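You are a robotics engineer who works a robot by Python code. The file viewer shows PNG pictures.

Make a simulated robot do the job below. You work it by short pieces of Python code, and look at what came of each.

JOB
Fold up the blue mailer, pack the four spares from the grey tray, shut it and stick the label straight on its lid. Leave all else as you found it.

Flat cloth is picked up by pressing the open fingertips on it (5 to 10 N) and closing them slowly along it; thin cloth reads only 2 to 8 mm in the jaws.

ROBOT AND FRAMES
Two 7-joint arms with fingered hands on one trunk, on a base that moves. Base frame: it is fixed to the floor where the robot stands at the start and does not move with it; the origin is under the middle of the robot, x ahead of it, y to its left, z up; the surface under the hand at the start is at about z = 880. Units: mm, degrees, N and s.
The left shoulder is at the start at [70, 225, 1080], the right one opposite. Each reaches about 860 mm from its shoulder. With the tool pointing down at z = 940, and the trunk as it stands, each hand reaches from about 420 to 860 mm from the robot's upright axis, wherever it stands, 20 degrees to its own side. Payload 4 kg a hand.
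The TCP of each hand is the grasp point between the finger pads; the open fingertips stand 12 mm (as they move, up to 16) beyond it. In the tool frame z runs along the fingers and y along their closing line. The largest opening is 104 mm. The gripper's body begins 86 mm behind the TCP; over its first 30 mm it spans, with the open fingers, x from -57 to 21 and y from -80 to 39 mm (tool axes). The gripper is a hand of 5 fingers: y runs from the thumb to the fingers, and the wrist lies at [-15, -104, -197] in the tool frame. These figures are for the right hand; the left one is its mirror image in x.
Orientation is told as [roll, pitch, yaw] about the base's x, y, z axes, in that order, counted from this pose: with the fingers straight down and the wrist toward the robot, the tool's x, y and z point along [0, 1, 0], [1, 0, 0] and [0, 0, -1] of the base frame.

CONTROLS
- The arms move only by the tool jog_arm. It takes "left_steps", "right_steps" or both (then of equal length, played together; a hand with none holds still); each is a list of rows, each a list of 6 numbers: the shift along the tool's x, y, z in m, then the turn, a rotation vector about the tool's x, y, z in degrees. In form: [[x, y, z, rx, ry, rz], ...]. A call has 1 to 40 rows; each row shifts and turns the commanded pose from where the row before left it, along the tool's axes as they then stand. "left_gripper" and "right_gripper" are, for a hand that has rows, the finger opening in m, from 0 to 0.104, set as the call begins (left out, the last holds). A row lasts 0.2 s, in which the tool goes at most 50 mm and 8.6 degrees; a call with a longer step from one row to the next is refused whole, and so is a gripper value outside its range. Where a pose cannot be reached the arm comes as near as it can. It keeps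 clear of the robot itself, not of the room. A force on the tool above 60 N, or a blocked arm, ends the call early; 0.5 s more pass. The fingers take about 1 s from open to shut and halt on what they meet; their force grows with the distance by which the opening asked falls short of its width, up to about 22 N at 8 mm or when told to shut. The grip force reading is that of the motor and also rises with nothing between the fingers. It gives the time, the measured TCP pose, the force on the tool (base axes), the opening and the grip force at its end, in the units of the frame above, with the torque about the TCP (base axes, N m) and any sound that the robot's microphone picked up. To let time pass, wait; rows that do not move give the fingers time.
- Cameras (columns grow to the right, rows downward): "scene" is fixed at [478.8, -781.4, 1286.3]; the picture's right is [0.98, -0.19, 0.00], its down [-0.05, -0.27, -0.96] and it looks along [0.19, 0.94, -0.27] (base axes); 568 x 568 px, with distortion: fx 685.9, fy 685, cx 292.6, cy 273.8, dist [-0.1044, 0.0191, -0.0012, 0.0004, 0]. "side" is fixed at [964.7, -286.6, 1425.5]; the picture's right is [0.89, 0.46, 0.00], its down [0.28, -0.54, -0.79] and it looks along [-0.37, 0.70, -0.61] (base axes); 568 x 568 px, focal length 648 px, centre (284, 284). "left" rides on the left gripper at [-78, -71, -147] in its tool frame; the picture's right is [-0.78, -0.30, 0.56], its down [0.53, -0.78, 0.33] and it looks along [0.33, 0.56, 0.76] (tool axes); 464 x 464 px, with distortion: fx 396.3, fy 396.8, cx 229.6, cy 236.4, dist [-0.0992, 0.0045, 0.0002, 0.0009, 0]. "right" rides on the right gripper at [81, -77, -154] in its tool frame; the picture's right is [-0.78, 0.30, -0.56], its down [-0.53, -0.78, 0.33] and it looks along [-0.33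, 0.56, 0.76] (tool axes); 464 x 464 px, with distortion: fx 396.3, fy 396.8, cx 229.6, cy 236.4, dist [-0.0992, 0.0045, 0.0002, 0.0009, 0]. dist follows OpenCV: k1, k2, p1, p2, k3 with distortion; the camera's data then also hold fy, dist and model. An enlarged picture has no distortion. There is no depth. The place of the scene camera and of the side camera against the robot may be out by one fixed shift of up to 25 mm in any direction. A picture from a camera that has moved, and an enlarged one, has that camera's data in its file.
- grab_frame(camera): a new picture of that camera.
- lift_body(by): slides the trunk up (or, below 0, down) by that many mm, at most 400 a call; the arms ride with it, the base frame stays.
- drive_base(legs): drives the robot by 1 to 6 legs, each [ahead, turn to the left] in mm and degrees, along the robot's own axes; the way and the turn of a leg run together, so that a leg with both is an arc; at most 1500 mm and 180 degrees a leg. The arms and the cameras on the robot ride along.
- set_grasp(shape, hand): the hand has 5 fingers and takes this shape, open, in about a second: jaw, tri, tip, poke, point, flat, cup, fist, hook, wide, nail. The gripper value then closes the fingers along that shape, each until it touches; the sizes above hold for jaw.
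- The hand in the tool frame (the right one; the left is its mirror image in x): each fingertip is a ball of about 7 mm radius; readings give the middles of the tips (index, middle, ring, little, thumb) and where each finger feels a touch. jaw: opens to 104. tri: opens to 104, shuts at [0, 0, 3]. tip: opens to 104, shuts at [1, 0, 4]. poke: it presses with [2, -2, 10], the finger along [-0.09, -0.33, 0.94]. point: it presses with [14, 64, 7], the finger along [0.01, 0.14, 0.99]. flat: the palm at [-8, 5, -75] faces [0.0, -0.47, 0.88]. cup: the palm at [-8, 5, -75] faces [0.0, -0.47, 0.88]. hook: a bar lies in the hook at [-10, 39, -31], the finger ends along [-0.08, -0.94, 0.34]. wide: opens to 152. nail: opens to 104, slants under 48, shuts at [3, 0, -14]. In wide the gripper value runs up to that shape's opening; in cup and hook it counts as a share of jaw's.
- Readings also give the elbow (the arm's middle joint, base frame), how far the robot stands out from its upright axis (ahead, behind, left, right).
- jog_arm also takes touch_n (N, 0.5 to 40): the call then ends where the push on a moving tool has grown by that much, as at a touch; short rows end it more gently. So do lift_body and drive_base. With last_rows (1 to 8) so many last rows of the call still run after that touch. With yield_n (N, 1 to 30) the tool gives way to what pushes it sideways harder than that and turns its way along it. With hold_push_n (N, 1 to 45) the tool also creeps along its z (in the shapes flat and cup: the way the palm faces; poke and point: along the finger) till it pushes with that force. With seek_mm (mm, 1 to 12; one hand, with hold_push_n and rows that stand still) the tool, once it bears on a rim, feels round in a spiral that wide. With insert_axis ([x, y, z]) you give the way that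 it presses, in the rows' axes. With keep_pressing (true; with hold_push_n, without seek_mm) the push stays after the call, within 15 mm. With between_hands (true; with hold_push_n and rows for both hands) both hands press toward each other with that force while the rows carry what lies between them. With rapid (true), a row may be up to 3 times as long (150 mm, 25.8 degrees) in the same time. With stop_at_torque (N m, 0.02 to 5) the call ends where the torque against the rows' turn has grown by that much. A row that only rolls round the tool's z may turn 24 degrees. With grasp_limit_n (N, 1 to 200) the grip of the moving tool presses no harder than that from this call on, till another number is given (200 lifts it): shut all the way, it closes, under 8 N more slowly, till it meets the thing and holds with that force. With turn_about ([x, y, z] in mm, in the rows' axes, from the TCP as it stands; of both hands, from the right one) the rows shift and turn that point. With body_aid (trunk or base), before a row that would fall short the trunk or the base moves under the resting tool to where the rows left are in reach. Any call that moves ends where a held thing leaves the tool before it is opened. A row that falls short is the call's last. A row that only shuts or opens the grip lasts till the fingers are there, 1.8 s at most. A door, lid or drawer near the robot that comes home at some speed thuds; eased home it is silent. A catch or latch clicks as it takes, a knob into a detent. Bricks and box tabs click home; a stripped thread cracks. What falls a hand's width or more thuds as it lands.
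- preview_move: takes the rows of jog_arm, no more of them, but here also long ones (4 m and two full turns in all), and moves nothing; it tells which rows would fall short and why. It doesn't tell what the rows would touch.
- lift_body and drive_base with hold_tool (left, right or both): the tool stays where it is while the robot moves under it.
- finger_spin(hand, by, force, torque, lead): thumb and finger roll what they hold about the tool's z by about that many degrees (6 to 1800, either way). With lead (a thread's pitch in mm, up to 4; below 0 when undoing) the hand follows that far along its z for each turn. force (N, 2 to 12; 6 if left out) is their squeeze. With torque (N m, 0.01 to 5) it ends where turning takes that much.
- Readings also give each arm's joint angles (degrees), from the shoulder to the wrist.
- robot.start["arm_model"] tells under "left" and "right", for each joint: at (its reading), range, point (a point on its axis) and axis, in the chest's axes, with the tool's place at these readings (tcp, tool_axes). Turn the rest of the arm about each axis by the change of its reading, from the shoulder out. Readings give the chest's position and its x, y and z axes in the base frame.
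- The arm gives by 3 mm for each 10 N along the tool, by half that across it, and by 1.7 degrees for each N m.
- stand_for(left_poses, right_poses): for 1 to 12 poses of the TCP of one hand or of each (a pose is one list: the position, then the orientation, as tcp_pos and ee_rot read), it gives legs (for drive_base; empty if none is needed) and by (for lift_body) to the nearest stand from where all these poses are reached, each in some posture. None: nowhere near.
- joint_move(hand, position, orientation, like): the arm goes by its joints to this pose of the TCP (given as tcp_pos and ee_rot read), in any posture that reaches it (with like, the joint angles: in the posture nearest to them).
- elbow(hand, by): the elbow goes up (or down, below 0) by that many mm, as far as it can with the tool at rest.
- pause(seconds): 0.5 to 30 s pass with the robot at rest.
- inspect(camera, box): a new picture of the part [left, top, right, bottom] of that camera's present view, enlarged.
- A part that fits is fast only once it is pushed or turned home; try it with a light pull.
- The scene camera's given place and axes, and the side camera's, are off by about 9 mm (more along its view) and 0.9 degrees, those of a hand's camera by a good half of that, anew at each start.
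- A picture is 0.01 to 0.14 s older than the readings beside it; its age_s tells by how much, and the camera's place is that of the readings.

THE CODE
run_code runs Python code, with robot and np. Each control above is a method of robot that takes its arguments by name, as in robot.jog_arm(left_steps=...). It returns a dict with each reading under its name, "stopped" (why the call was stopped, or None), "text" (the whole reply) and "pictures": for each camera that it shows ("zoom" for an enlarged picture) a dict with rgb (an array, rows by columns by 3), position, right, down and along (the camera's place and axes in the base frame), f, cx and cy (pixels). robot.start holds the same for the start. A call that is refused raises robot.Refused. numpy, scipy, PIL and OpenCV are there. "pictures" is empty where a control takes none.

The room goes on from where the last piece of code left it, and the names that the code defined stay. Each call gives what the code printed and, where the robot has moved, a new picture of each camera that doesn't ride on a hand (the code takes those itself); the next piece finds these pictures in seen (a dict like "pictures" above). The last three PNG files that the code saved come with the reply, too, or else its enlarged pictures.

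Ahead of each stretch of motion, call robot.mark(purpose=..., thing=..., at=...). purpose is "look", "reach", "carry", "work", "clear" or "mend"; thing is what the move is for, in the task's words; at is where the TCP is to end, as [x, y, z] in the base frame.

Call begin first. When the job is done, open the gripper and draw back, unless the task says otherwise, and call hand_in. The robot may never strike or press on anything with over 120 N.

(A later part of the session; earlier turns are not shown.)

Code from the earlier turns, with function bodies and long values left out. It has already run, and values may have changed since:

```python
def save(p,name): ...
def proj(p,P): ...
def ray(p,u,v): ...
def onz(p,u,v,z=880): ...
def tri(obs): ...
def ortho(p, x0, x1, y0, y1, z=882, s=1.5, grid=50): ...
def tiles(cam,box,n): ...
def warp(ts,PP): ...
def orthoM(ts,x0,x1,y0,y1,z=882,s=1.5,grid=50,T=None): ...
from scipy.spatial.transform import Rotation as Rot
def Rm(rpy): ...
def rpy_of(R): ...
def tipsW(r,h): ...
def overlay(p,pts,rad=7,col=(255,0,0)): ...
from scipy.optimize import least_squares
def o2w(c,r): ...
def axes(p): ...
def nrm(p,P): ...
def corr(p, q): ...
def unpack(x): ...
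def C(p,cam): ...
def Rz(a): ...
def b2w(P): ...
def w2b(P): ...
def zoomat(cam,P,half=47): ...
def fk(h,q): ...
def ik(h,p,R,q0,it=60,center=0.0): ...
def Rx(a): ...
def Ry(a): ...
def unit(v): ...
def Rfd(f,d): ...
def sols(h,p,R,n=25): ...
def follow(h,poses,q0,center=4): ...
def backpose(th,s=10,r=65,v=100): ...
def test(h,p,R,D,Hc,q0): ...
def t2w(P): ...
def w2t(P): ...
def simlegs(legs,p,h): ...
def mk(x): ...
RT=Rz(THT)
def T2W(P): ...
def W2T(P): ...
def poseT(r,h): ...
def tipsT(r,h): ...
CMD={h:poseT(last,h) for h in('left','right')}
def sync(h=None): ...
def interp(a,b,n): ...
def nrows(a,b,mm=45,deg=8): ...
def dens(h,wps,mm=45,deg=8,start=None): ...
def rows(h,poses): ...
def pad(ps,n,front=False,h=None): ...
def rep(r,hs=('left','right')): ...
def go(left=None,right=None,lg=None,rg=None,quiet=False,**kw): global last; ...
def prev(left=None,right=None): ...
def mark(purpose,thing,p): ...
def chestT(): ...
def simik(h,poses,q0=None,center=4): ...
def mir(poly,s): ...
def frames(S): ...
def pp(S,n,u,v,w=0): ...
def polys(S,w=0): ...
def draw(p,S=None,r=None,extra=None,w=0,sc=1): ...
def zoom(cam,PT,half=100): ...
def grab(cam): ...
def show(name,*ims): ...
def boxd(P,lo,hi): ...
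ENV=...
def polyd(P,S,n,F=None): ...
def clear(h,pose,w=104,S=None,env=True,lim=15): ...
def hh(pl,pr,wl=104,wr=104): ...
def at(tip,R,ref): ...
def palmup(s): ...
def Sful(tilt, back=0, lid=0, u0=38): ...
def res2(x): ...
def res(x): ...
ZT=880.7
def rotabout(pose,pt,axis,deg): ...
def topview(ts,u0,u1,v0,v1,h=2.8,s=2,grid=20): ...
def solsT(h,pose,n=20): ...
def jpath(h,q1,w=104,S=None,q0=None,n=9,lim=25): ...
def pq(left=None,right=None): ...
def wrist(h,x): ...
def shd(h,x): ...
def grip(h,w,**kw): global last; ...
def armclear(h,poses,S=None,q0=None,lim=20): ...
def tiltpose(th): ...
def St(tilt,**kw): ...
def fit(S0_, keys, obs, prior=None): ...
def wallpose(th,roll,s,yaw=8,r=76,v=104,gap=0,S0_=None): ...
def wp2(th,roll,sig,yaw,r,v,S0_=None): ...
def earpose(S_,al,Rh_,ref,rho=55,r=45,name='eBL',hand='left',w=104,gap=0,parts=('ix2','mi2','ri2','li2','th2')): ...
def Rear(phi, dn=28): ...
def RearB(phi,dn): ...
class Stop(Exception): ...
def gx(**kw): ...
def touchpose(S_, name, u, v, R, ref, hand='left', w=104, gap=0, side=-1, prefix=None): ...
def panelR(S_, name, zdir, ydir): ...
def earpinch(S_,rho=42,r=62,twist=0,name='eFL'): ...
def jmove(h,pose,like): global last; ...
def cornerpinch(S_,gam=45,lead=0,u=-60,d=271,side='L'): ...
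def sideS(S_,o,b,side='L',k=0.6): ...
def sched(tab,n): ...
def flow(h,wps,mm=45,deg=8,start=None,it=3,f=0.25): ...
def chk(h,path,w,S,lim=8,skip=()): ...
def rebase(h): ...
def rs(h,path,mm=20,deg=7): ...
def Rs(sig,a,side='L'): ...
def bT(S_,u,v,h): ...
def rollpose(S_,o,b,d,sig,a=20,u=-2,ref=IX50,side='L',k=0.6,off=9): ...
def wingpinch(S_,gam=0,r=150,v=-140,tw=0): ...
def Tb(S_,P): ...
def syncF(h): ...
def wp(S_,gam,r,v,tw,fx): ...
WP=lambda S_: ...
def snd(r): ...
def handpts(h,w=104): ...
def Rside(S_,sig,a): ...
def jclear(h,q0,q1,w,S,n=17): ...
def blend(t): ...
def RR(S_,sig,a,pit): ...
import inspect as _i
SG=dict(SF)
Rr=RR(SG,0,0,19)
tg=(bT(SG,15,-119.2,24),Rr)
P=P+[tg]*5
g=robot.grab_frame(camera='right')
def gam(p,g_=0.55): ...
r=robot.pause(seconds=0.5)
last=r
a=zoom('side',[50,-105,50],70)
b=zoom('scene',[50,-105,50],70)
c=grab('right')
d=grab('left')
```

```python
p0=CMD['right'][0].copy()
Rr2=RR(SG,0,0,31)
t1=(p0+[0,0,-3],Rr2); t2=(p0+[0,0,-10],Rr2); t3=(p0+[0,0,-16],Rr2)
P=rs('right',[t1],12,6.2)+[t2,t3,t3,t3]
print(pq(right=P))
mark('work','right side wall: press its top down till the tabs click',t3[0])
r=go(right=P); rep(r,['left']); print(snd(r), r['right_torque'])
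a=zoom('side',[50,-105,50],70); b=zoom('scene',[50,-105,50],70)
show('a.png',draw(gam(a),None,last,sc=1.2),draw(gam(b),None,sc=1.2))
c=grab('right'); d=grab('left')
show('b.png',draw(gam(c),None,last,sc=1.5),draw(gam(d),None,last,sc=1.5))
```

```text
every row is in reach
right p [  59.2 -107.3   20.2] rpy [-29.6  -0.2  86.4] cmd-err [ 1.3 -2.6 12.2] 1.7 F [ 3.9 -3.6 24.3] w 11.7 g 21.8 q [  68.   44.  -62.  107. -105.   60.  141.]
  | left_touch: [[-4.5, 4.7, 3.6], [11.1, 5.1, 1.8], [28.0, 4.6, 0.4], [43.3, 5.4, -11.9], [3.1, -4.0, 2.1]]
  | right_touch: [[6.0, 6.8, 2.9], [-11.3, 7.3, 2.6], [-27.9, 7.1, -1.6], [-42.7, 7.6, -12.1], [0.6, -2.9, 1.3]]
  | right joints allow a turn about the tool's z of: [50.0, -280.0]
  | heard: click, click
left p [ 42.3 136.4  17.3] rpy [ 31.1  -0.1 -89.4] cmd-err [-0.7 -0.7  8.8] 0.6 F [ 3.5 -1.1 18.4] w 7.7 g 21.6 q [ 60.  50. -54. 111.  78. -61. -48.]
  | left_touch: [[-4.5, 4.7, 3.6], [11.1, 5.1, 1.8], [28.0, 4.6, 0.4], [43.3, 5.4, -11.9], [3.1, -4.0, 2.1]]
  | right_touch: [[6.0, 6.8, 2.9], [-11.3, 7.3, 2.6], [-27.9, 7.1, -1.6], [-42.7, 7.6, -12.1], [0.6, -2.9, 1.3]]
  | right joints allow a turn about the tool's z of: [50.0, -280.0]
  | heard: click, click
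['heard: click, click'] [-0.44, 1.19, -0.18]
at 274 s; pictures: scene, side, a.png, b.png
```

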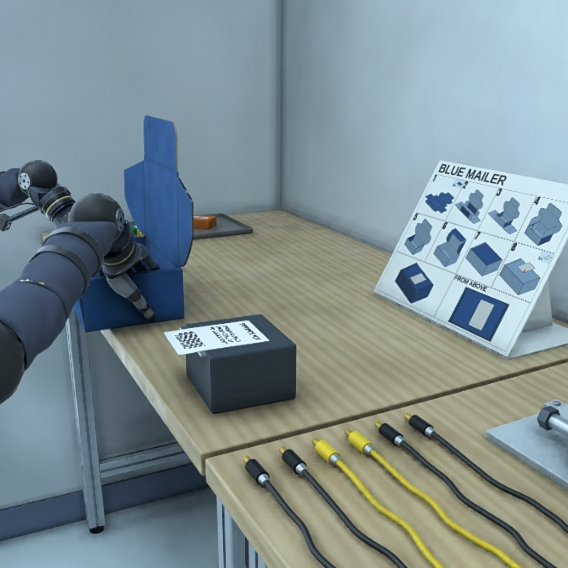

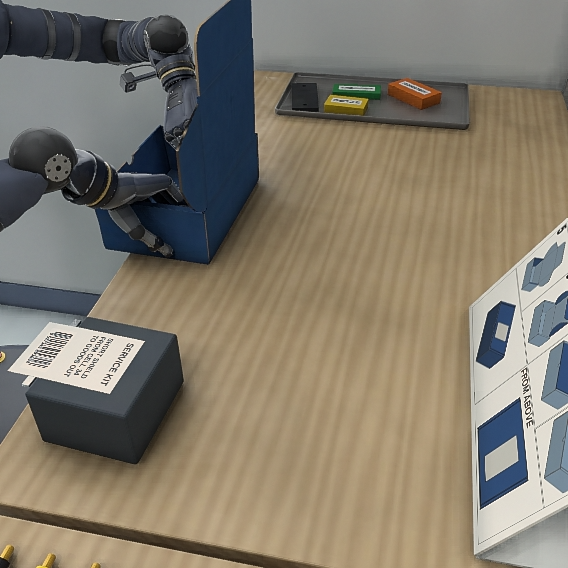

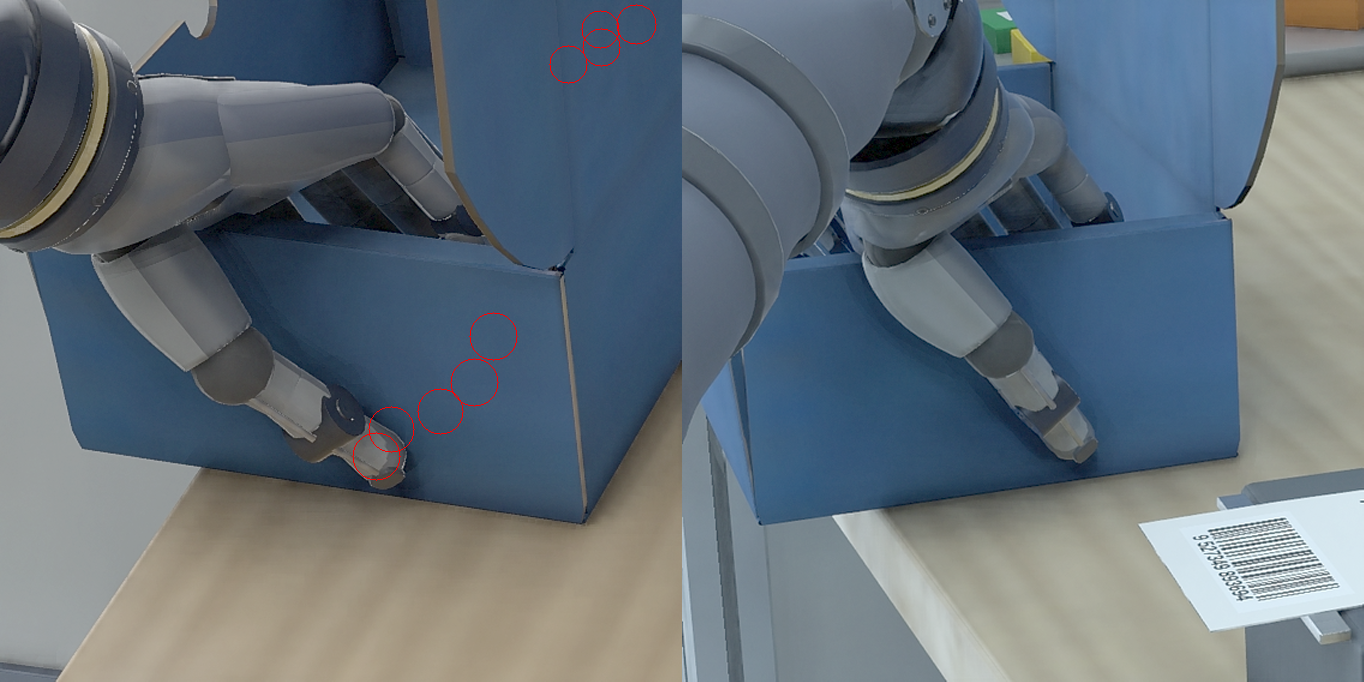

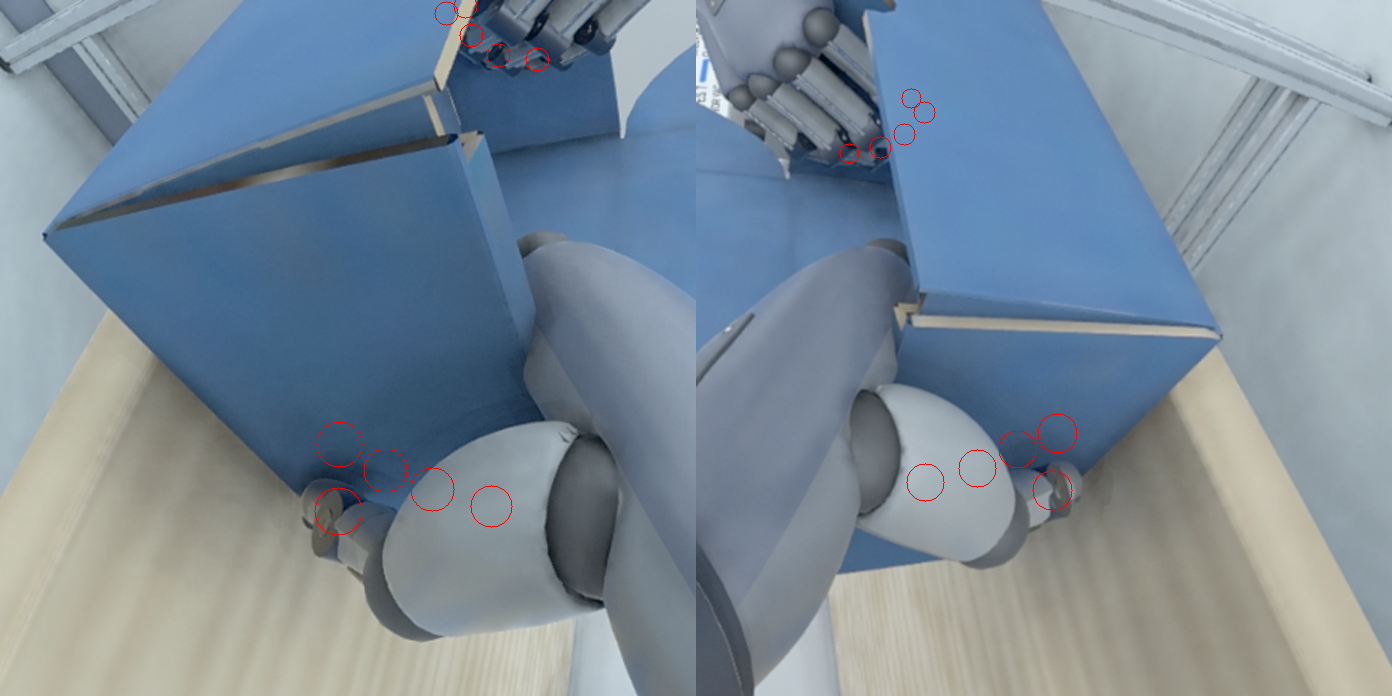

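```python
print(last['text'])
a=zoom('side',[215,490,10],50); b=zoom('side',[380,520,10],50); c=zoom('scene',[330,500,10],48)
a0=zoom('side',[290,500,10],105)
show('a.png',draw(a,sc=1.5),draw(b,sc=1.5)); show('b.png',draw(a0,sc=1.5),draw(c,sc=1.5))
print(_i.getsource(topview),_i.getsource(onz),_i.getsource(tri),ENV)
```

```text
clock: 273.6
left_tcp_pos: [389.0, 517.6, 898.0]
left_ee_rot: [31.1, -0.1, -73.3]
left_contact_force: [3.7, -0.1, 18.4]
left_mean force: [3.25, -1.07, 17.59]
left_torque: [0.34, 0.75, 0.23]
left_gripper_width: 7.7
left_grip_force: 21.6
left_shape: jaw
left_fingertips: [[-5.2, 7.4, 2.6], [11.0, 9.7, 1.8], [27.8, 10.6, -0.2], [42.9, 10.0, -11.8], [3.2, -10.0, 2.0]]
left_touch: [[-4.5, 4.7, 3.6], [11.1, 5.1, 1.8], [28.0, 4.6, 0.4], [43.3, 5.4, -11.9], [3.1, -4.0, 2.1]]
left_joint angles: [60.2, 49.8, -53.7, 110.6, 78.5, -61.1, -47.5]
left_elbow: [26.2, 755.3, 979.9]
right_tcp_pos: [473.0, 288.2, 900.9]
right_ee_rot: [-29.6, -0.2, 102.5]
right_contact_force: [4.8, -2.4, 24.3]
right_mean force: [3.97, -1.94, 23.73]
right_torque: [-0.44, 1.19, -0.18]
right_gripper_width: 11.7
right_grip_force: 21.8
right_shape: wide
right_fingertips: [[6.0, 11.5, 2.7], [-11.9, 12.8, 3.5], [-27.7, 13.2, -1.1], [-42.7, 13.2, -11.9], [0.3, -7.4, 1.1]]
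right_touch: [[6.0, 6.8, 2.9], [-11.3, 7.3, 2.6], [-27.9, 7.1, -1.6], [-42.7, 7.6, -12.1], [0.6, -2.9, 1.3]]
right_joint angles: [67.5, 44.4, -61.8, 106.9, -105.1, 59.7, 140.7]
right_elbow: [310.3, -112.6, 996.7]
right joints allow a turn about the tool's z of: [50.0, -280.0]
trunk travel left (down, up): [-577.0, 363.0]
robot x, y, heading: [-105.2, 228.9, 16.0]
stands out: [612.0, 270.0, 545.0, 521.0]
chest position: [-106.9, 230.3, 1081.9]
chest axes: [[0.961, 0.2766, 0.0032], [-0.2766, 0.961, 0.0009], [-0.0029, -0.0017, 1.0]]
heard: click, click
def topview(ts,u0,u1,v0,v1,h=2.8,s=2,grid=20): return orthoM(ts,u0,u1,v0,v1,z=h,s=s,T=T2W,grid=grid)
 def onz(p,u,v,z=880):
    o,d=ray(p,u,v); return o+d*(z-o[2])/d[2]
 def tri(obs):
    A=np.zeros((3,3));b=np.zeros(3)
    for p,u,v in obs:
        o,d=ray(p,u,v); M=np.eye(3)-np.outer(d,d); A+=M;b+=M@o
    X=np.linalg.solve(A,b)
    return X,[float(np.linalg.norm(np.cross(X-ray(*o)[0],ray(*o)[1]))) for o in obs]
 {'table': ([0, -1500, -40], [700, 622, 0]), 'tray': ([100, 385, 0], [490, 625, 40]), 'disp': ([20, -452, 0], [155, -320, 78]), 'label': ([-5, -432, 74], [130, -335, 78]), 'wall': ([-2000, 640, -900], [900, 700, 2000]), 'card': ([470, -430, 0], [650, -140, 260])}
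at 274 s; pictures: a.png, b.png
```

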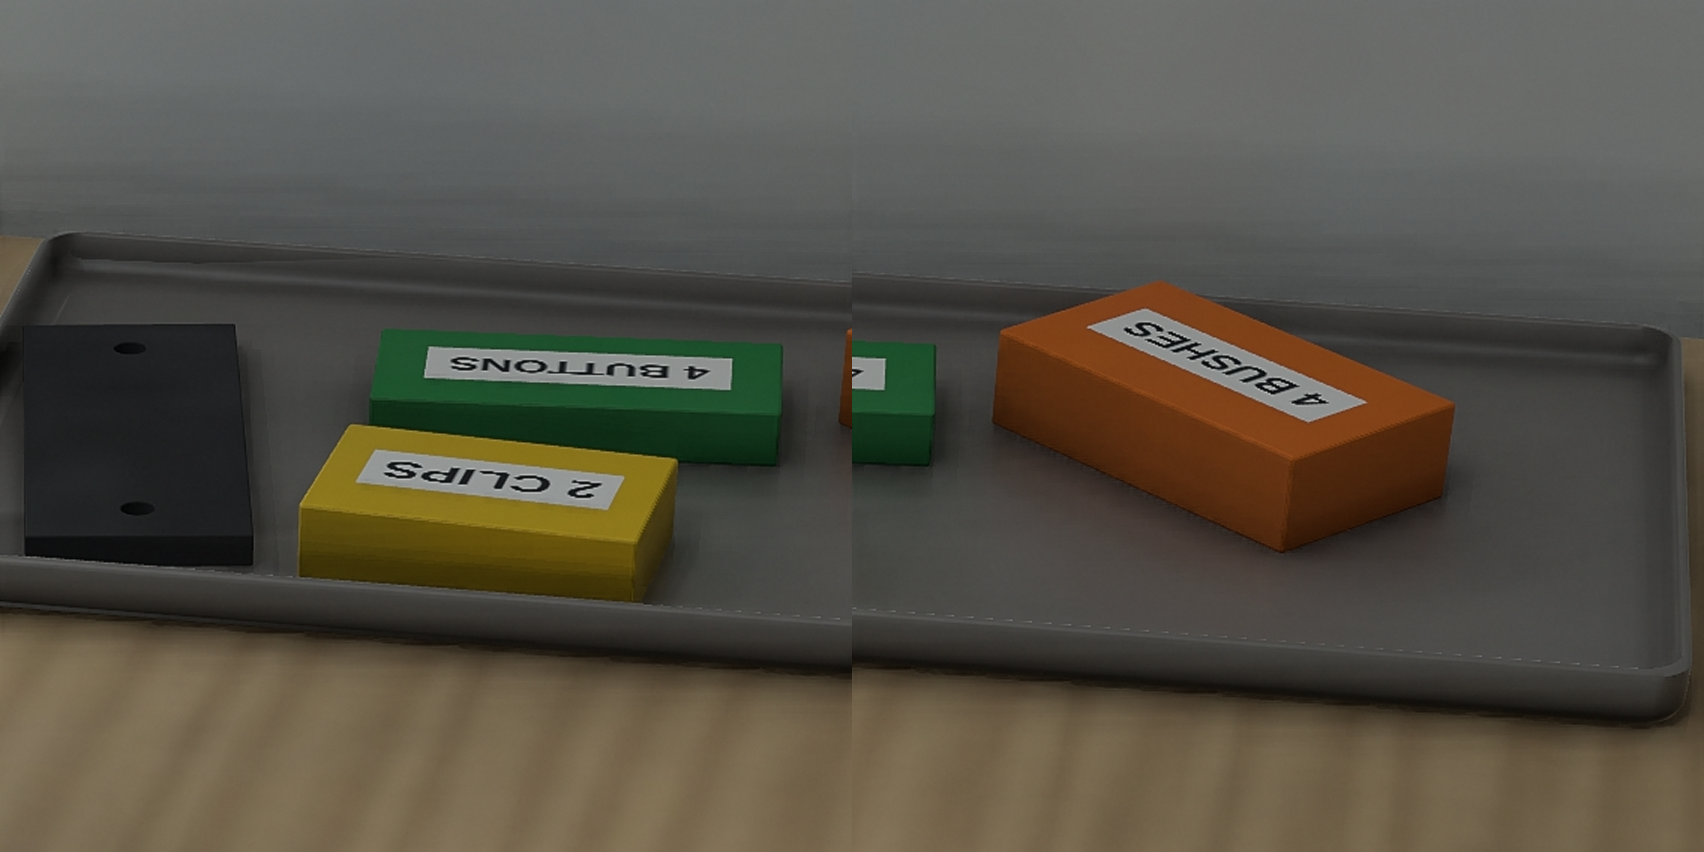

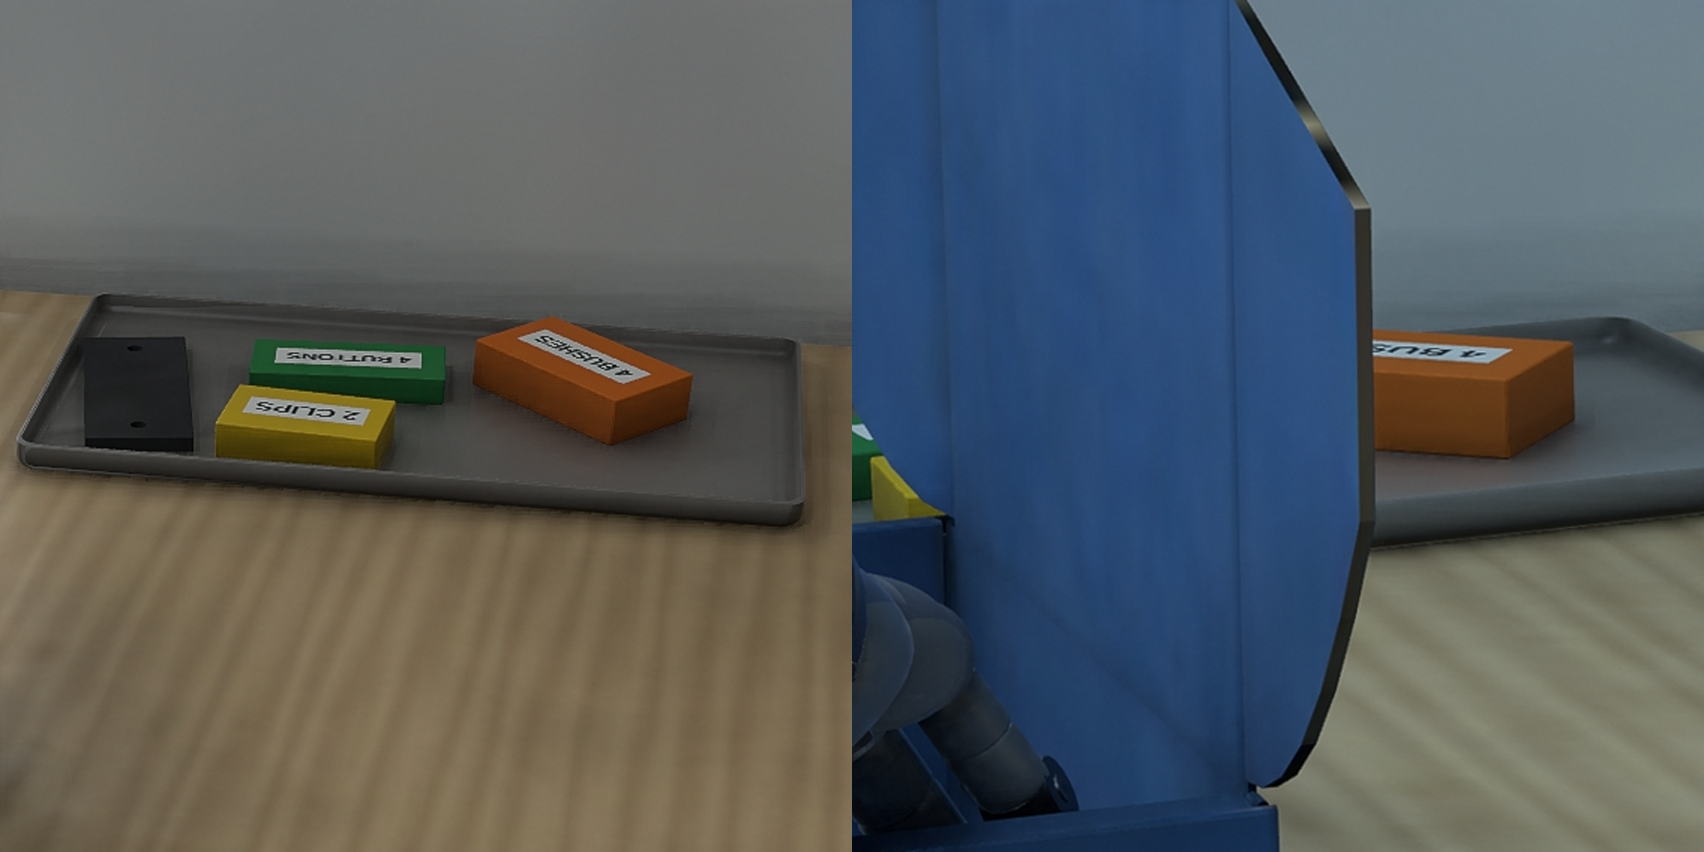

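```python
def cub(x):
    u,v,yaw,L,W,H,h0=x
    return {(i,j,k):Rz(yaw)@np.array([i*L/2,j*W/2,0])+[u,v,h0+k*H] for i in(-1,1) for j in(-1,1) for k in(0,1)}
def fitcub(x0,obs,h0=3,free_h0=False):
    def f(x):
        c_=cub(list(x[:6])+[x[6]]); r=[]
        for p,key,px,py in obs:
            P=T2W(c_[key]); r+=list((proj(p,P)-[px,py])*np.linalg.norm(P-p['position'])/p['f'])
        return np.r_[r,(x[6]-h0)*(0.05 if free_h0 else 10)]
    s=least_squares(f,list(x0)+[h0]); print(s.x.round(1),'res',np.abs(s.fun).max().round(2)); return s.x
k=1.5
O=lambda p,key,x,y,off=0:(p,key,(x-off)/k,y/k)
IT={}
IT['plate']=fitcub([165,480,20,50,115,8],[O(a,(-1,1,1),23,325),O(a,(1,1,1),235,324),O(a,(1,-1,1),253,537),O(a,(-1,-1,1),24,536),O(a,(1,-1,0),252,565)])
IT['green']=fitcub([255,515,0,90,40,15],[O(a,(-1,1,1),383,330),O(a,(1,1,1),781,345),O(a,(1,-1,1),782,415),O(a,(-1,-1,1),370,400),O(a,(1,-1,0),778,465)])
IT['yellow']=fitcub([245,450,0,75,45,20],[O(a,(-1,1,1),350,425),O(a,(1,1,1),678,459),O(a,(1,-1,1),638,542),O(a,(-1,-1,1),300,505),O(a,(1,1,0),671,533)])
oo=[O(b,(-1,-1,1),1001,330,852),O(b,(-1,1,1),1162,281,852),O(b,(1,1,1),1455,405,852),O(b,(1,-1,1),1293,461,852),O(b,(-1,-1,0),993,421,852),O(b,(1,-1,0),1283,551,852),O(b,(1,1,0),1444,496,852)]
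IT['orange']=fitcub([380,530,-40,95,50,25],oo)
fitcub([380,530,-40,95,50,25],oo+[O(c,(1,-1,1),1506,379,852),O(c,(1,1,1),1573,342,852),O(c,(1,-1,0),1507,457,852),O(c,(1,1,0),1574,420,852)],free_h0=True)
def cubedges(x):
    c_=cub(x); return [(c_[p],c_[q]) for p in c_ for q in c_ if p<q and sum(i!=j for i,j in zip(p,q))==1]
E=sum([cubedges(x) for x in IT.values()],[])
show('a.png',draw(a,extra=E,sc=1.5),draw(b,extra=E,sc=1.5))
for nm,(x,y) in dict(fl=(20,440),fr=(802,502),br=(798,340),bl=(98,294)).items(): print(nm,W2T(onz(a0,x/k,y/k,ZT+14)).round())
print(robot.start.get('text','')[:1500])
```

```text
[143.4 481.3  11.5  53.6 131.5   7.2   3. ] res 0.33
[246.9 521.5   5.   99.   45.   12.5   3. ] res 0.35
[236.1 437.   -4.6  79.   49.2  18.3   3. ] res 0.29
[365.4 520.3 -42.5  99.2  53.8  22.5   3. ] res 0.36
[365.4 518.3 -42.5  98.9  53.7  22.7   3.8] res 0.52
fl [101. 396.  14.]
fr [473. 392.  14.]
br [473. 594.  14.]
bl [101. 594.  14.]
clock: 0.0
left_tcp_pos: [339.8, 508.0, 998.0]
left_ee_rot: [0.0, 0.1, 0.0]
left_contact_force: [0.1, -0.9, -0.4]
left_torque: [-0.02, -0.01, 0.01]
left_gripper_width: 103.7
left_grip_force: 0.0
left_shape: jaw
left_fingertips: [[-6.6, 57.9, 2.7], [11.3, 58.7, 4.0], [27.8, 60.4, 0.6], [42.6, 56.7, -18.6], [-0.4, -59.5, 2.1]]
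left_joint angles: [-12.2, 62.9, 63.1, 119.0, 79.5, -107.4, 4.6]
left_elbow: [48.9, 526.1, 948.4]
right_tcp_pos: [499.6, 99.8, 1102.2]
right_ee_rot: [-0.1, 0.2, 0.0]
right_contact_force: [0.1, -0.9, 0.2]
right_torque: [-0.01, -0.02, 0.02]
right_gripper_width: 103.8
right_grip_force: 0.1
right_shape: jaw
right_fingertips: [[5.4, 57.6, 3.3], [-11.3, 58.1, 4.0], [-27.2, 59.3, 0.4], [-42.3, 57.2, -18.9], [-0.1, -59.0, 1.8]]
right_joint angles: [115.4, 1.7, -79.5, 84.8, -102.6, 98.9, -98.9]
right_elbow: [366.4, -214.9, 1223.5]
trunk travel left (down, up): [-575.0, 365.0]
robot x, y, heading: [0.8, 0.4, -0.1]
stands out: [575.0, 270.0, 593.0, 308.0]
chest position: [0.6, -0.1, 1080.5]
chest axes: [[1.0, 0.0, -0.0001], [0.0, 1.0, -0.0002], [0.0001, 0.0002, 1.0]]
at 274 s; pictures: a.png
```

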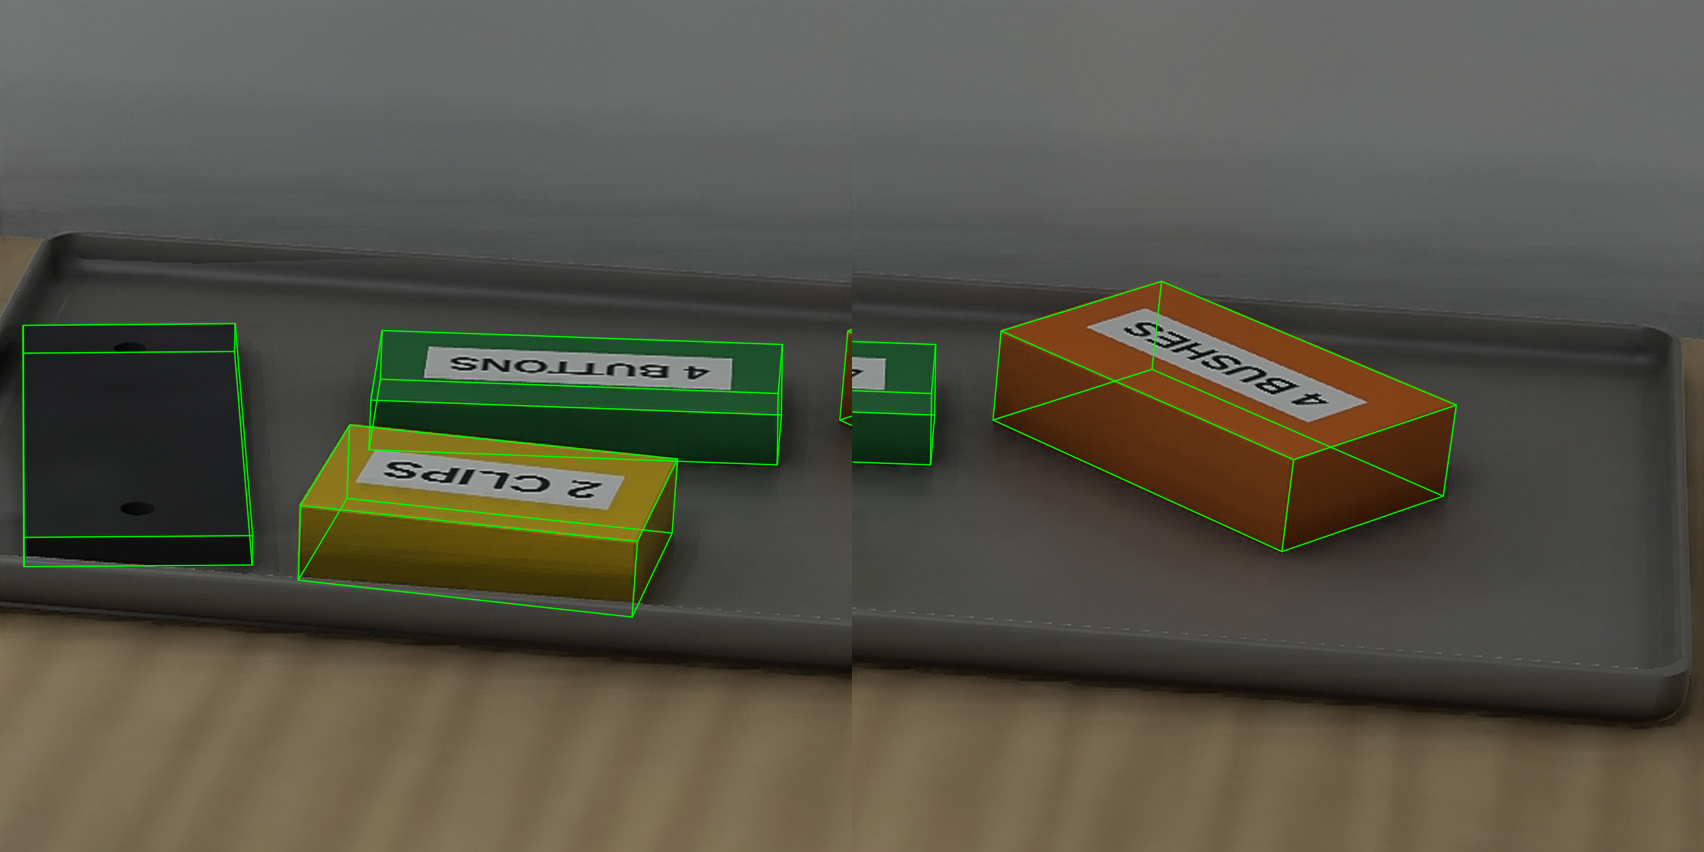

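```python
a=zoom('side',[60,10,130],150); b=zoom('scene',[60,10,140],130)
SH=dict(SG); SH.update(u=46,v=16,yaw=-3.8,rimR=88,inR=92,rimL=88,inL=92)
show('a.png',draw(gam(a),SH,None,sc=1.6),draw(gam(b),SH,None,sc=1.6))
```

```text
at 274 s; pictures: a.png
```

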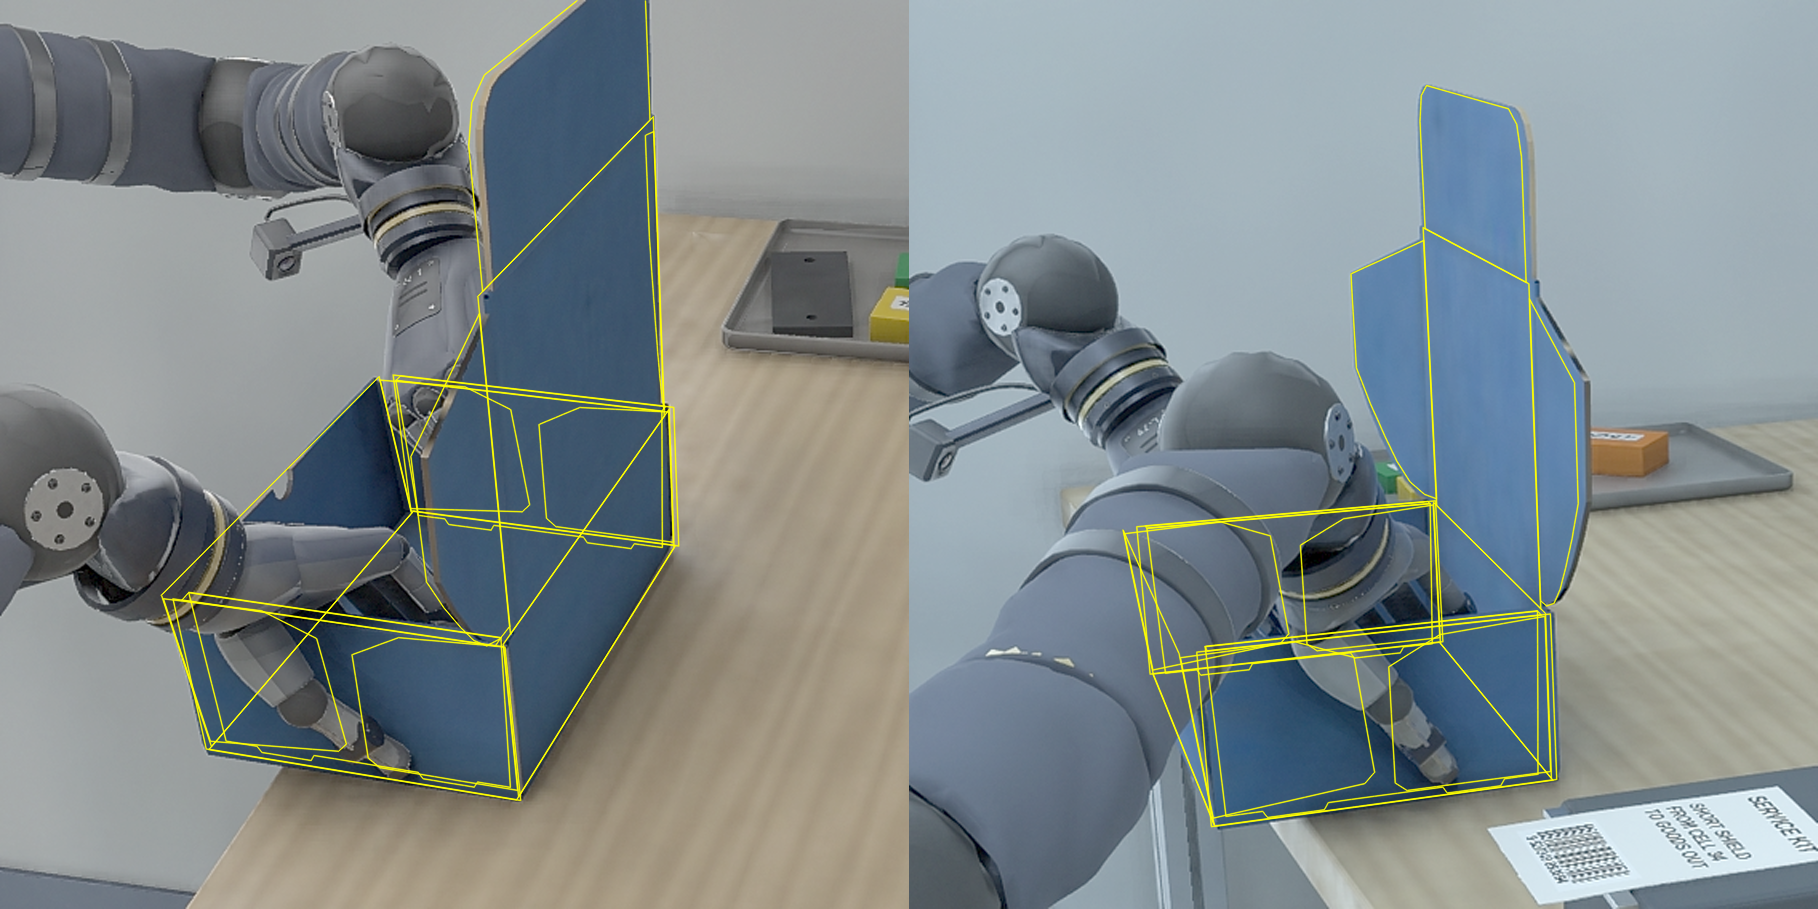

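```python
OFF=np.zeros(3)
def chestT():
    return W2T(last['chest position'])+OFF, RT.T@np.array(last['chest axes']).T
SB=dict(SH); SB.update(u=217,v=15,yaw=0,pitch=0,roll=0,h=0,flap=0,lid=0,back=90,front=84)
def wingP(side,S,beta=45,s=108,d=55,lag=0,w=0):
    n='w'+side; sg=1 if side=='L' else -1; R,t=frames(S)[n]
    es,ed,nn=R@[1,0,0],R@[0,sg,0],R@[0,0,1]
    z=-(np.cos(np.radians(beta))*ed+np.sin(np.radians(beta))*es); y=-nn; x=np.cross(y,z)
    Rh=Rot.from_rotvec(es*np.radians(-lag*sg)).as_matrix()@np.c_[x,y,z]
    return (pp(S,n,160.4+s,sg*(110.94+d),w),Rh)
def Sw(S,g=None,th=None,**k):
    S=dict(S)
    if g is not None: S['wL']=S['wR']=g
    if th is not None: S['lid']=th
    S.update(k); return S
for lift in(0,120,200):
    OFF=np.array([170,0,lift]); print('lift',lift)
    for (g,th,lag,beta) in[(10,0,0,45),(50,0,10,45),(92,0,20,45),(92,22,20,45),(92,45,20,45)]:
        x=wingP('L',Sw(SB,g,th),beta,lag=lag); y=wingP('R',Sw(SB,g,th),beta,lag=lag)
        sl=solsT('left',x,12); sr=solsT('right',y,12)
        f=lambda s:[(np.round(q).astype(int).tolist(),round(m)) for q,m,e in sorted(s,key=lambda a:-a[1])[:2]]
        print(g,th,x[0].round(),rpy_of(x[1]).round(),'wr',wrist('left',x).round(),shd('left',x),f(sl),'| R',f(sr))
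```

```text
lift 0
10 0 [285. 180. 192.] [-45.   0.  10.] wr [157. 310. 321.] 455 [([79, 53, -53, 97, 79, -63, 67], 47), ([115, 57, -103, 97, -83, 41, -112], 44)] | R [([112, 53, -100, 98, 91, -42, 75], 46), ([81, 49, -56, 98, 75, -63, 72], 46)]
50 0 [253. 161. 192.] [-45.   0.  40.] wr [ 77. 209. 321.] 370 [([112, 54, -94, 117, -122, 70, -54], 27), ([75, 45, -47, 117, 45, -92, 109], 23)] | R [([92, 46, -70, 116, 51, -84, 122], 28), ([104, 48, -84, 116, -125, 77, -53], 28)]
92 0 [240. 124. 192.] [-45.   0.  72.] wr [ 65.  71. 321.] 390 [([124, 29, -107, 112, -115, 96, -14], 19), ([112, 31, -93, 112, 56, -107, 160], 8)] | R [([128, 22, -111, 109, -111, 94, -10], 21), ([51, -23, -18, 109, 130, 115, -106], 0)]
92 22 [204. 124. 163.] [-66.  -7.  73.] wr [ -7.  71. 217.] 307 [([130, 21, -126, 130, -133, 100, 21], 14), ([31, -9, -29, 130, -48, -99, 89], 14)] | R [([32, -12, -33, 126, -53, -99, 92], 11), ([31, -13, -33, 126, 127, 99, -89], 10)]
92 45 [180. 124. 121.] [-89. -13.  77.] wr [-35.  71.  89.] 305 [([8, 1, -35, 131, -67, -68, 121], 13), ([24, 18, -50, 131, -60, -90, 132], 13)] | R [([22, 9, -50, 127, 115, 87, -51], 17), ([8, -5, -38, 127, -73, -67, 121], 17)]
lift 120
10 0 [285. 180. 192.] [-45.   0.  10.] wr [157. 310. 321.] 439 [([53, 49, -38, 101, -114, 59, -118], 43), ([83, 60, -81, 101, -103, 38, -109], 43)] | R [([63, 51, -54, 102, 65, -53, 72], 42), ([77, 55, -73, 102, -111, 44, -103], 42)]
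50 0 [253. 161. 192.] [-45.   0.  40.] wr [ 77. 209. 321.] 351 [([67, 52, -63, 121, 34, -76, 120], 23), ([104, 54, -107, 121, 39, -62, 140], 23)] | R [([75, 48, -73, 120, 33, -78, 127], 24), ([44, 29, -33, 120, 19, -92, 98], 23)]
92 0 [240. 124. 192.] [-45.   0.  72.] wr [ 65.  71. 321.] 371 [([112, 27, -115, 116, -128, 94, -1], 21), ([32, -13, -20, 116, -43, -105, 83], 10)] | R [([111, 21, -113, 113, -126, 96, 0], 19), ([33, -15, -25, 113, -45, -106, 87], 8)]
92 22 [204. 124. 163.] [-66.  -7.  73.] wr [ -7.  71. 217.] 324 [([11, -2, -31, 126, -52, -82, 106], 18), ([10, -4, -30, 126, 128, 80, -76], 18)] | R [([13, -5, -36, 123, -56, -83, 108], 18), ([13, -6, -36, 123, 124, 83, -72], 17)]
92 45 [180. 124. 121.] [-89. -13.  77.] wr [-35.  71.  89.] 366 [([3, 13, -42, 118, 103, 70, -30], 26), ([-8, -2, -28, 117, -86, -50, 146], 21)] | R [([-4, -2, -35, 114, -88, -57, 147], 21)]
lift 200
10 0 [285. 180. 192.] [-45.   0.  10.] wr [157. 310. 321.] 447 [([36, 40, -24, 99, 57, -59, 53], 45), ([39, 44, -31, 99, -120, 55, -124], 44)] | R [([52, 49, -53, 100, 59, -45, 70], 44), ([51, 48, -50, 100, -122, 47, -111], 42)]
50 0 [253. 161. 192.] [-45.   0.  40.] wr [ 77. 209. 321.] 360 [([21, 12, -11, 119, 6, -83, 72], 25), ([54, 51, -62, 119, 22, -70, 122], 25)] | R [([50, 43, -57, 118, 18, -76, 119], 26), ([32, 29, -33, 118, 11, -81, 98], 26)]
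92 0 [240. 124. 192.] [-45.   0.  72.] wr [ 65.  71. 321.] 380 [([96, 28, -113, 115, -142, 98, 0], 17), ([21, -9, -23, 115, -41, -95, 92], 14)] | R [([93, 23, -108, 111, -142, 102, -1], 13), ([28, -2, -34, 111, -35, -104, 104], 11)]
92 22 [204. 124. 163.] [-66.  -7.  73.] wr [ -7.  71. 217.] 358 [([13, 14, -43, 119, 131, 85, -51], 25), ([24, 23, -56, 119, -41, -96, 140], 19)] | R [([4, -4, -34, 116, 119, 72, -60], 19), ([2, -6, -32, 116, -62, -69, 118], 17)]
92 45 [180. 124. 121.] [-89. -13.  77.] wr [-35.  71.  89.] 422 [([-9, 2, -30, 105, 84, 53, -14], 25), ([-7, 4, -32, 105, -93, -55, 165], 7)] | R [([13, 17, -60, 102, 103, 84, -13], 31), ([-7, -1, -33, 102, 82, 56, -15], 22)]
at 274 s; pictures: none, as the robot has not moved
```

```python
f=lambda s:[(np.round(q).astype(int).tolist(),round(m),e.round().astype(int).tolist()) for q,m,e in sorted(s,key=lambda a:-a[1])[:2]]
for off in([30,0,0],[30,0,130]):
    OFF=np.array(off); print('off',off)
    for (g,th,lag,beta) in[(10,0,0,45),(50,0,10,45),(92,0,20,45),(92,22,20,45),(92,45,20,45)]:
        x=wingP('L',Sw(SB,g,th),beta,lag=lag)
        print(g,th,shd('left',x),f(solsT('left',x,14)))
for off in([170,0,0],[170,0,130]):
    OFF=np.array(off); print('off',off)
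    for nm,x in dict(plate=([147,462,13],Rm([0,0,11.5])),yellow=([236,437,19],Rm([0,0,-4.6])),green=([247,521,14],Rm([0,0,95])),orange=([365,519,18],Rm([0,0,47.5])),
        b90=(bT(SB,0,0,14),Rm([0,0,90])),b90L=(bT(SB,0,60,14),Rm([0,0,90])),b0R=(bT(SB,0,-78,19),Rm([0,0,0])),b0=(bT(SB,0,30,19),Rm([0,0,0]))).items():
        x=(np.array(x[0],float),x[1]); print(nm,shd('left',x),f(solsT('left',x,14)))
OFF=np.zeros(3)
```

```text
off [30, 0, 0]
10 0 589 [([97, 34, -78, 54, 100, -52, 42], 52, [-132, 392, 239]), ([107, 34, -103, 54, 121, -43, 38], 43, [-141, 391, 283])]
50 0 505 [([106, 39, -94, 83, 61, -58, 111], 53, [-153, 413, 275]), ([91, 37, -70, 83, -129, 69, -77], 35, [-138, 406, 213])]
92 0 516 [([118, 19, -112, 80, -118, 81, -30], 34, [-129, 312, 344]), ([65, -10, -15, 80, -29, -101, 89], 13, [-112, 160, 81])]
92 22 435 [([115, 23, -118, 102, -145, 88, 1], 19, [-128, 337, 323]), ([44, -5, -23, 102, -38, -86, 101], 18, [-172, 185, -20])]
92 45 423 [([48, 23, -59, 105, -41, -87, 151], 21, [-174, 335, 3]), ([25, -2, -26, 105, 119, 59, -52], 21, [-256, 201, -88])]
off [30, 0, 130]
10 0 577 [([88, 37, -88, 59, 104, -36, 39], 57, [-139, 406, 322]), ([82, 36, -75, 59, -86, 41, -139], 33, [-139, 403, 297])]
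50 0 491 [([85, 40, -85, 87, 42, -55, 117], 55, [-150, 422, 312]), ([59, 30, -42, 87, 28, -69, 93], 46, [-154, 374, 194])]
92 0 502 [([108, 18, -120, 84, -127, 75, -15], 27, [-108, 308, 424]), ([84, 23, -83, 84, 29, -92, 146], 23, [-103, 332, 302])]
92 22 449 [([50, 21, -59, 98, -20, -90, 142], 25, [-166, 327, 139]), ([29, -3, -25, 98, -44, -72, 114], 20, [-238, 199, 53])]
92 45 475 [([21, 8, -37, 92, 110, 62, -23], 31, [-278, 256, 32]), ([14, -5, -21, 92, -82, -46, 152], 18, [-315, 185, 18])]
off [170, 0, 0]
plate 392 [([9, 70, 8, 112, 58, -81, 29], 32, [-236, 533, 94]), ([73, 90, -71, 112, 68, -61, 39], 32, [-253, 553, 203])]
yellow 471 [([65, 73, -57, 93, 75, -64, 14], 51, [-165, 533, 165]), ([38, 53, -9, 93, 55, -86, 3], 29, [-132, 484, 56])]
green 550 [([106, 52, -116, 69, -111, 94, -70], 21, [-61, 471, 254]), ([61, 3, 33, 69, 117, 98, -135], 17, [24, 253, 60])]
orange 603 [([86, 45, -77, 47, 52, -72, 53], 43, [-26, 442, 189]), ([77, 42, -55, 47, 38, -77, 47], 38, [-21, 431, 157])]
b90 569 [([108, -8, -119, 62, 104, -105, 150], 10, [38, 161, 294]), ([107, -7, -118, 62, -77, 106, -29], 9, [39, 163, 291])]
b90L 538 [([112, 1, -124, 73, -75, 100, -29], 15, [36, 211, 317])]
b0R 472 [([93, 10, -91, 92, 56, -85, 85], 30, [55, 257, 217]), ([91, 10, -89, 92, -125, 87, -96], 28, [55, 257, 211])]
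b0 420 [([75, 25, -70, 106, 44, -96, 70], 19, [25, 346, 131]), ([41, -10, -21, 106, -8, -113, 19], 2, [-48, 159, -31])]
off [170, 0, 130]
plate 411 [([-3, 70, -3, 108, 49, -59, 35], 36, [-259, 532, 216]), ([3, 79, -17, 108, -129, 51, -137], 35, [-251, 546, 265])]
yellow 485 [([32, 63, -31, 89, 61, -57, 10], 55, [-173, 511, 205]), ([71, 72, -86, 89, 73, -40, 19], 55, [-159, 531, 294])]
green 563 [([86, 50, -107, 64, 62, -85, 116], 30, [-49, 465, 311]), ([49, 5, 32, 64, -54, -90, 57], 25, [-15, 261, 129])]
orange 614 [([64, 38, -48, 41, 31, -64, 50], 39, [-25, 412, 225]), ([59, 33, -28, 41, 16, -67, 43], 39, [-21, 393, 202])]
b90 582 [([91, -9, -119, 57, -89, 100, -26], 14, [50, 155, 328]), ([86, -7, -110, 57, 82, -105, 154], 10, [51, 165, 306])]
b90L 552 [([89, 3, -112, 68, 82, -103, 155], 12, [57, 223, 320])]
b0R 486 [([71, 9, -87, 89, 35, -83, 82], 32, [38, 254, 227]), ([52, 4, -64, 89, 16, -92, 64], 23, [-6, 229, 138])]
b0 435 [([83, 26, -103, 102, 43, -72, 89], 42, [29, 349, 293]), ([62, 26, -76, 102, 31, -84, 72], 31, [-1, 348, 193])]
at 274 s; pictures: none, as the robot has not moved
```

```python
print('elbows',W2T(last['left_elbow']).round(),W2T(last['right_elbow']).round())
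for lift in(0,130):
    OFF=np.array([170,0,lift])
    for h in('left','right'):
        p,R=poseT(last,h); P=[(p+[170,0,lift*(1-t)],R) for t in np.linspace(0,1,7)]
        o=simik(h,P); print(lift,h,armclear(h,P,None,lim=80))
OFF=np.zeros(3)
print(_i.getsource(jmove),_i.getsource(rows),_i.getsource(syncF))
```

```text
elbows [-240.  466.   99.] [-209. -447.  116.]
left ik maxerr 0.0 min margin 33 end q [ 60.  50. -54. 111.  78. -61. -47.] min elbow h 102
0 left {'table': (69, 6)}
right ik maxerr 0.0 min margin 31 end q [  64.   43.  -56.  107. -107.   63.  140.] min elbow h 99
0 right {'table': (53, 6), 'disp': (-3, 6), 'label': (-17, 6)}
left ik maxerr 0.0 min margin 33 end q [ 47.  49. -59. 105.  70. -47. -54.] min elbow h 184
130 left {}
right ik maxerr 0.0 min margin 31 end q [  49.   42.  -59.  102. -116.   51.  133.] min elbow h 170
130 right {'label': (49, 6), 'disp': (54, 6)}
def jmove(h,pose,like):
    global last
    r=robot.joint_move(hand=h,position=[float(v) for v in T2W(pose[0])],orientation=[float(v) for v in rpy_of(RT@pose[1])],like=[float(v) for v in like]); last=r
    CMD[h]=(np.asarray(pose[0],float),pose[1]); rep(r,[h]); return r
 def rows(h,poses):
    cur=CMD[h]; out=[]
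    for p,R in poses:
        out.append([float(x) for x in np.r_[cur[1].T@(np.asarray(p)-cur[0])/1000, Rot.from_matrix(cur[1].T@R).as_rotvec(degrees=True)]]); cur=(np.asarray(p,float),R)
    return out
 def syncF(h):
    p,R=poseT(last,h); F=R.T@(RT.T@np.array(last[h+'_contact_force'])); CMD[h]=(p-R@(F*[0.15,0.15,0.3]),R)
at 274 s; pictures: none, as the robot has not moved
```

```python
pL0,RL0=poseT(last,'left'); pR0,RR0=poseT(last,'right')
mark('carry','the blue mailer: lift it to set it fully on the table',pL0+[0,0,150])
r=robot.lift_body(by=150); last=r; sync(); rep(r); print(snd(r), r['chest position'])
a=zoom('side',[50,10,200],150); b=zoom('scene',[50,10,220],130)
SI=dict(SH); SI.update(u=47,v=15,yaw=-2.8,h=poseT(last,'left')[0][2]-pL0[2])
show('a.png',draw(gam(a),SI,None,sc=1.3),draw(gam(b),SI,None,sc=1.3))
```

```text
left p [ 44.4 137.7 156.5] rpy [ 31.1  -0.2 -90. ] cmd-err [0. 0. 0.] 0.0 F [-0.8  0.2 -1.3] w 7.6 g 22.1 q [ 59.  50. -54. 111.  78. -60. -49.]
right p [  61.3 -106.2  154. ] rpy [-30.7   0.3  87.2] cmd-err [0. 0. 0.] 0.0 F [ 0.4 -1.5  0.4] w 10.0 g 15.4 q [  66.   45.  -63.  108. -107.   58.  140.]
  | left_touch: [[-4.9, 4.6, 3.0], [10.7, 5.5, 2.7], [27.6, 5.2, -0.5], [42.7, 5.2, -11.9], [1.6, -4.8, 2.0]]
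  | right_touch: [[6.2, 7.2, 4.1], [-10.1, 7.2, 4.1], [-27.9, 7.1, 0.4], [-42.9, 5.6, -11.3], [0.3, -2.8, 1.3]]
[] [-104.1, 231.3, 1233.5]
at 276 s; pictures: scene, side, a.png
```

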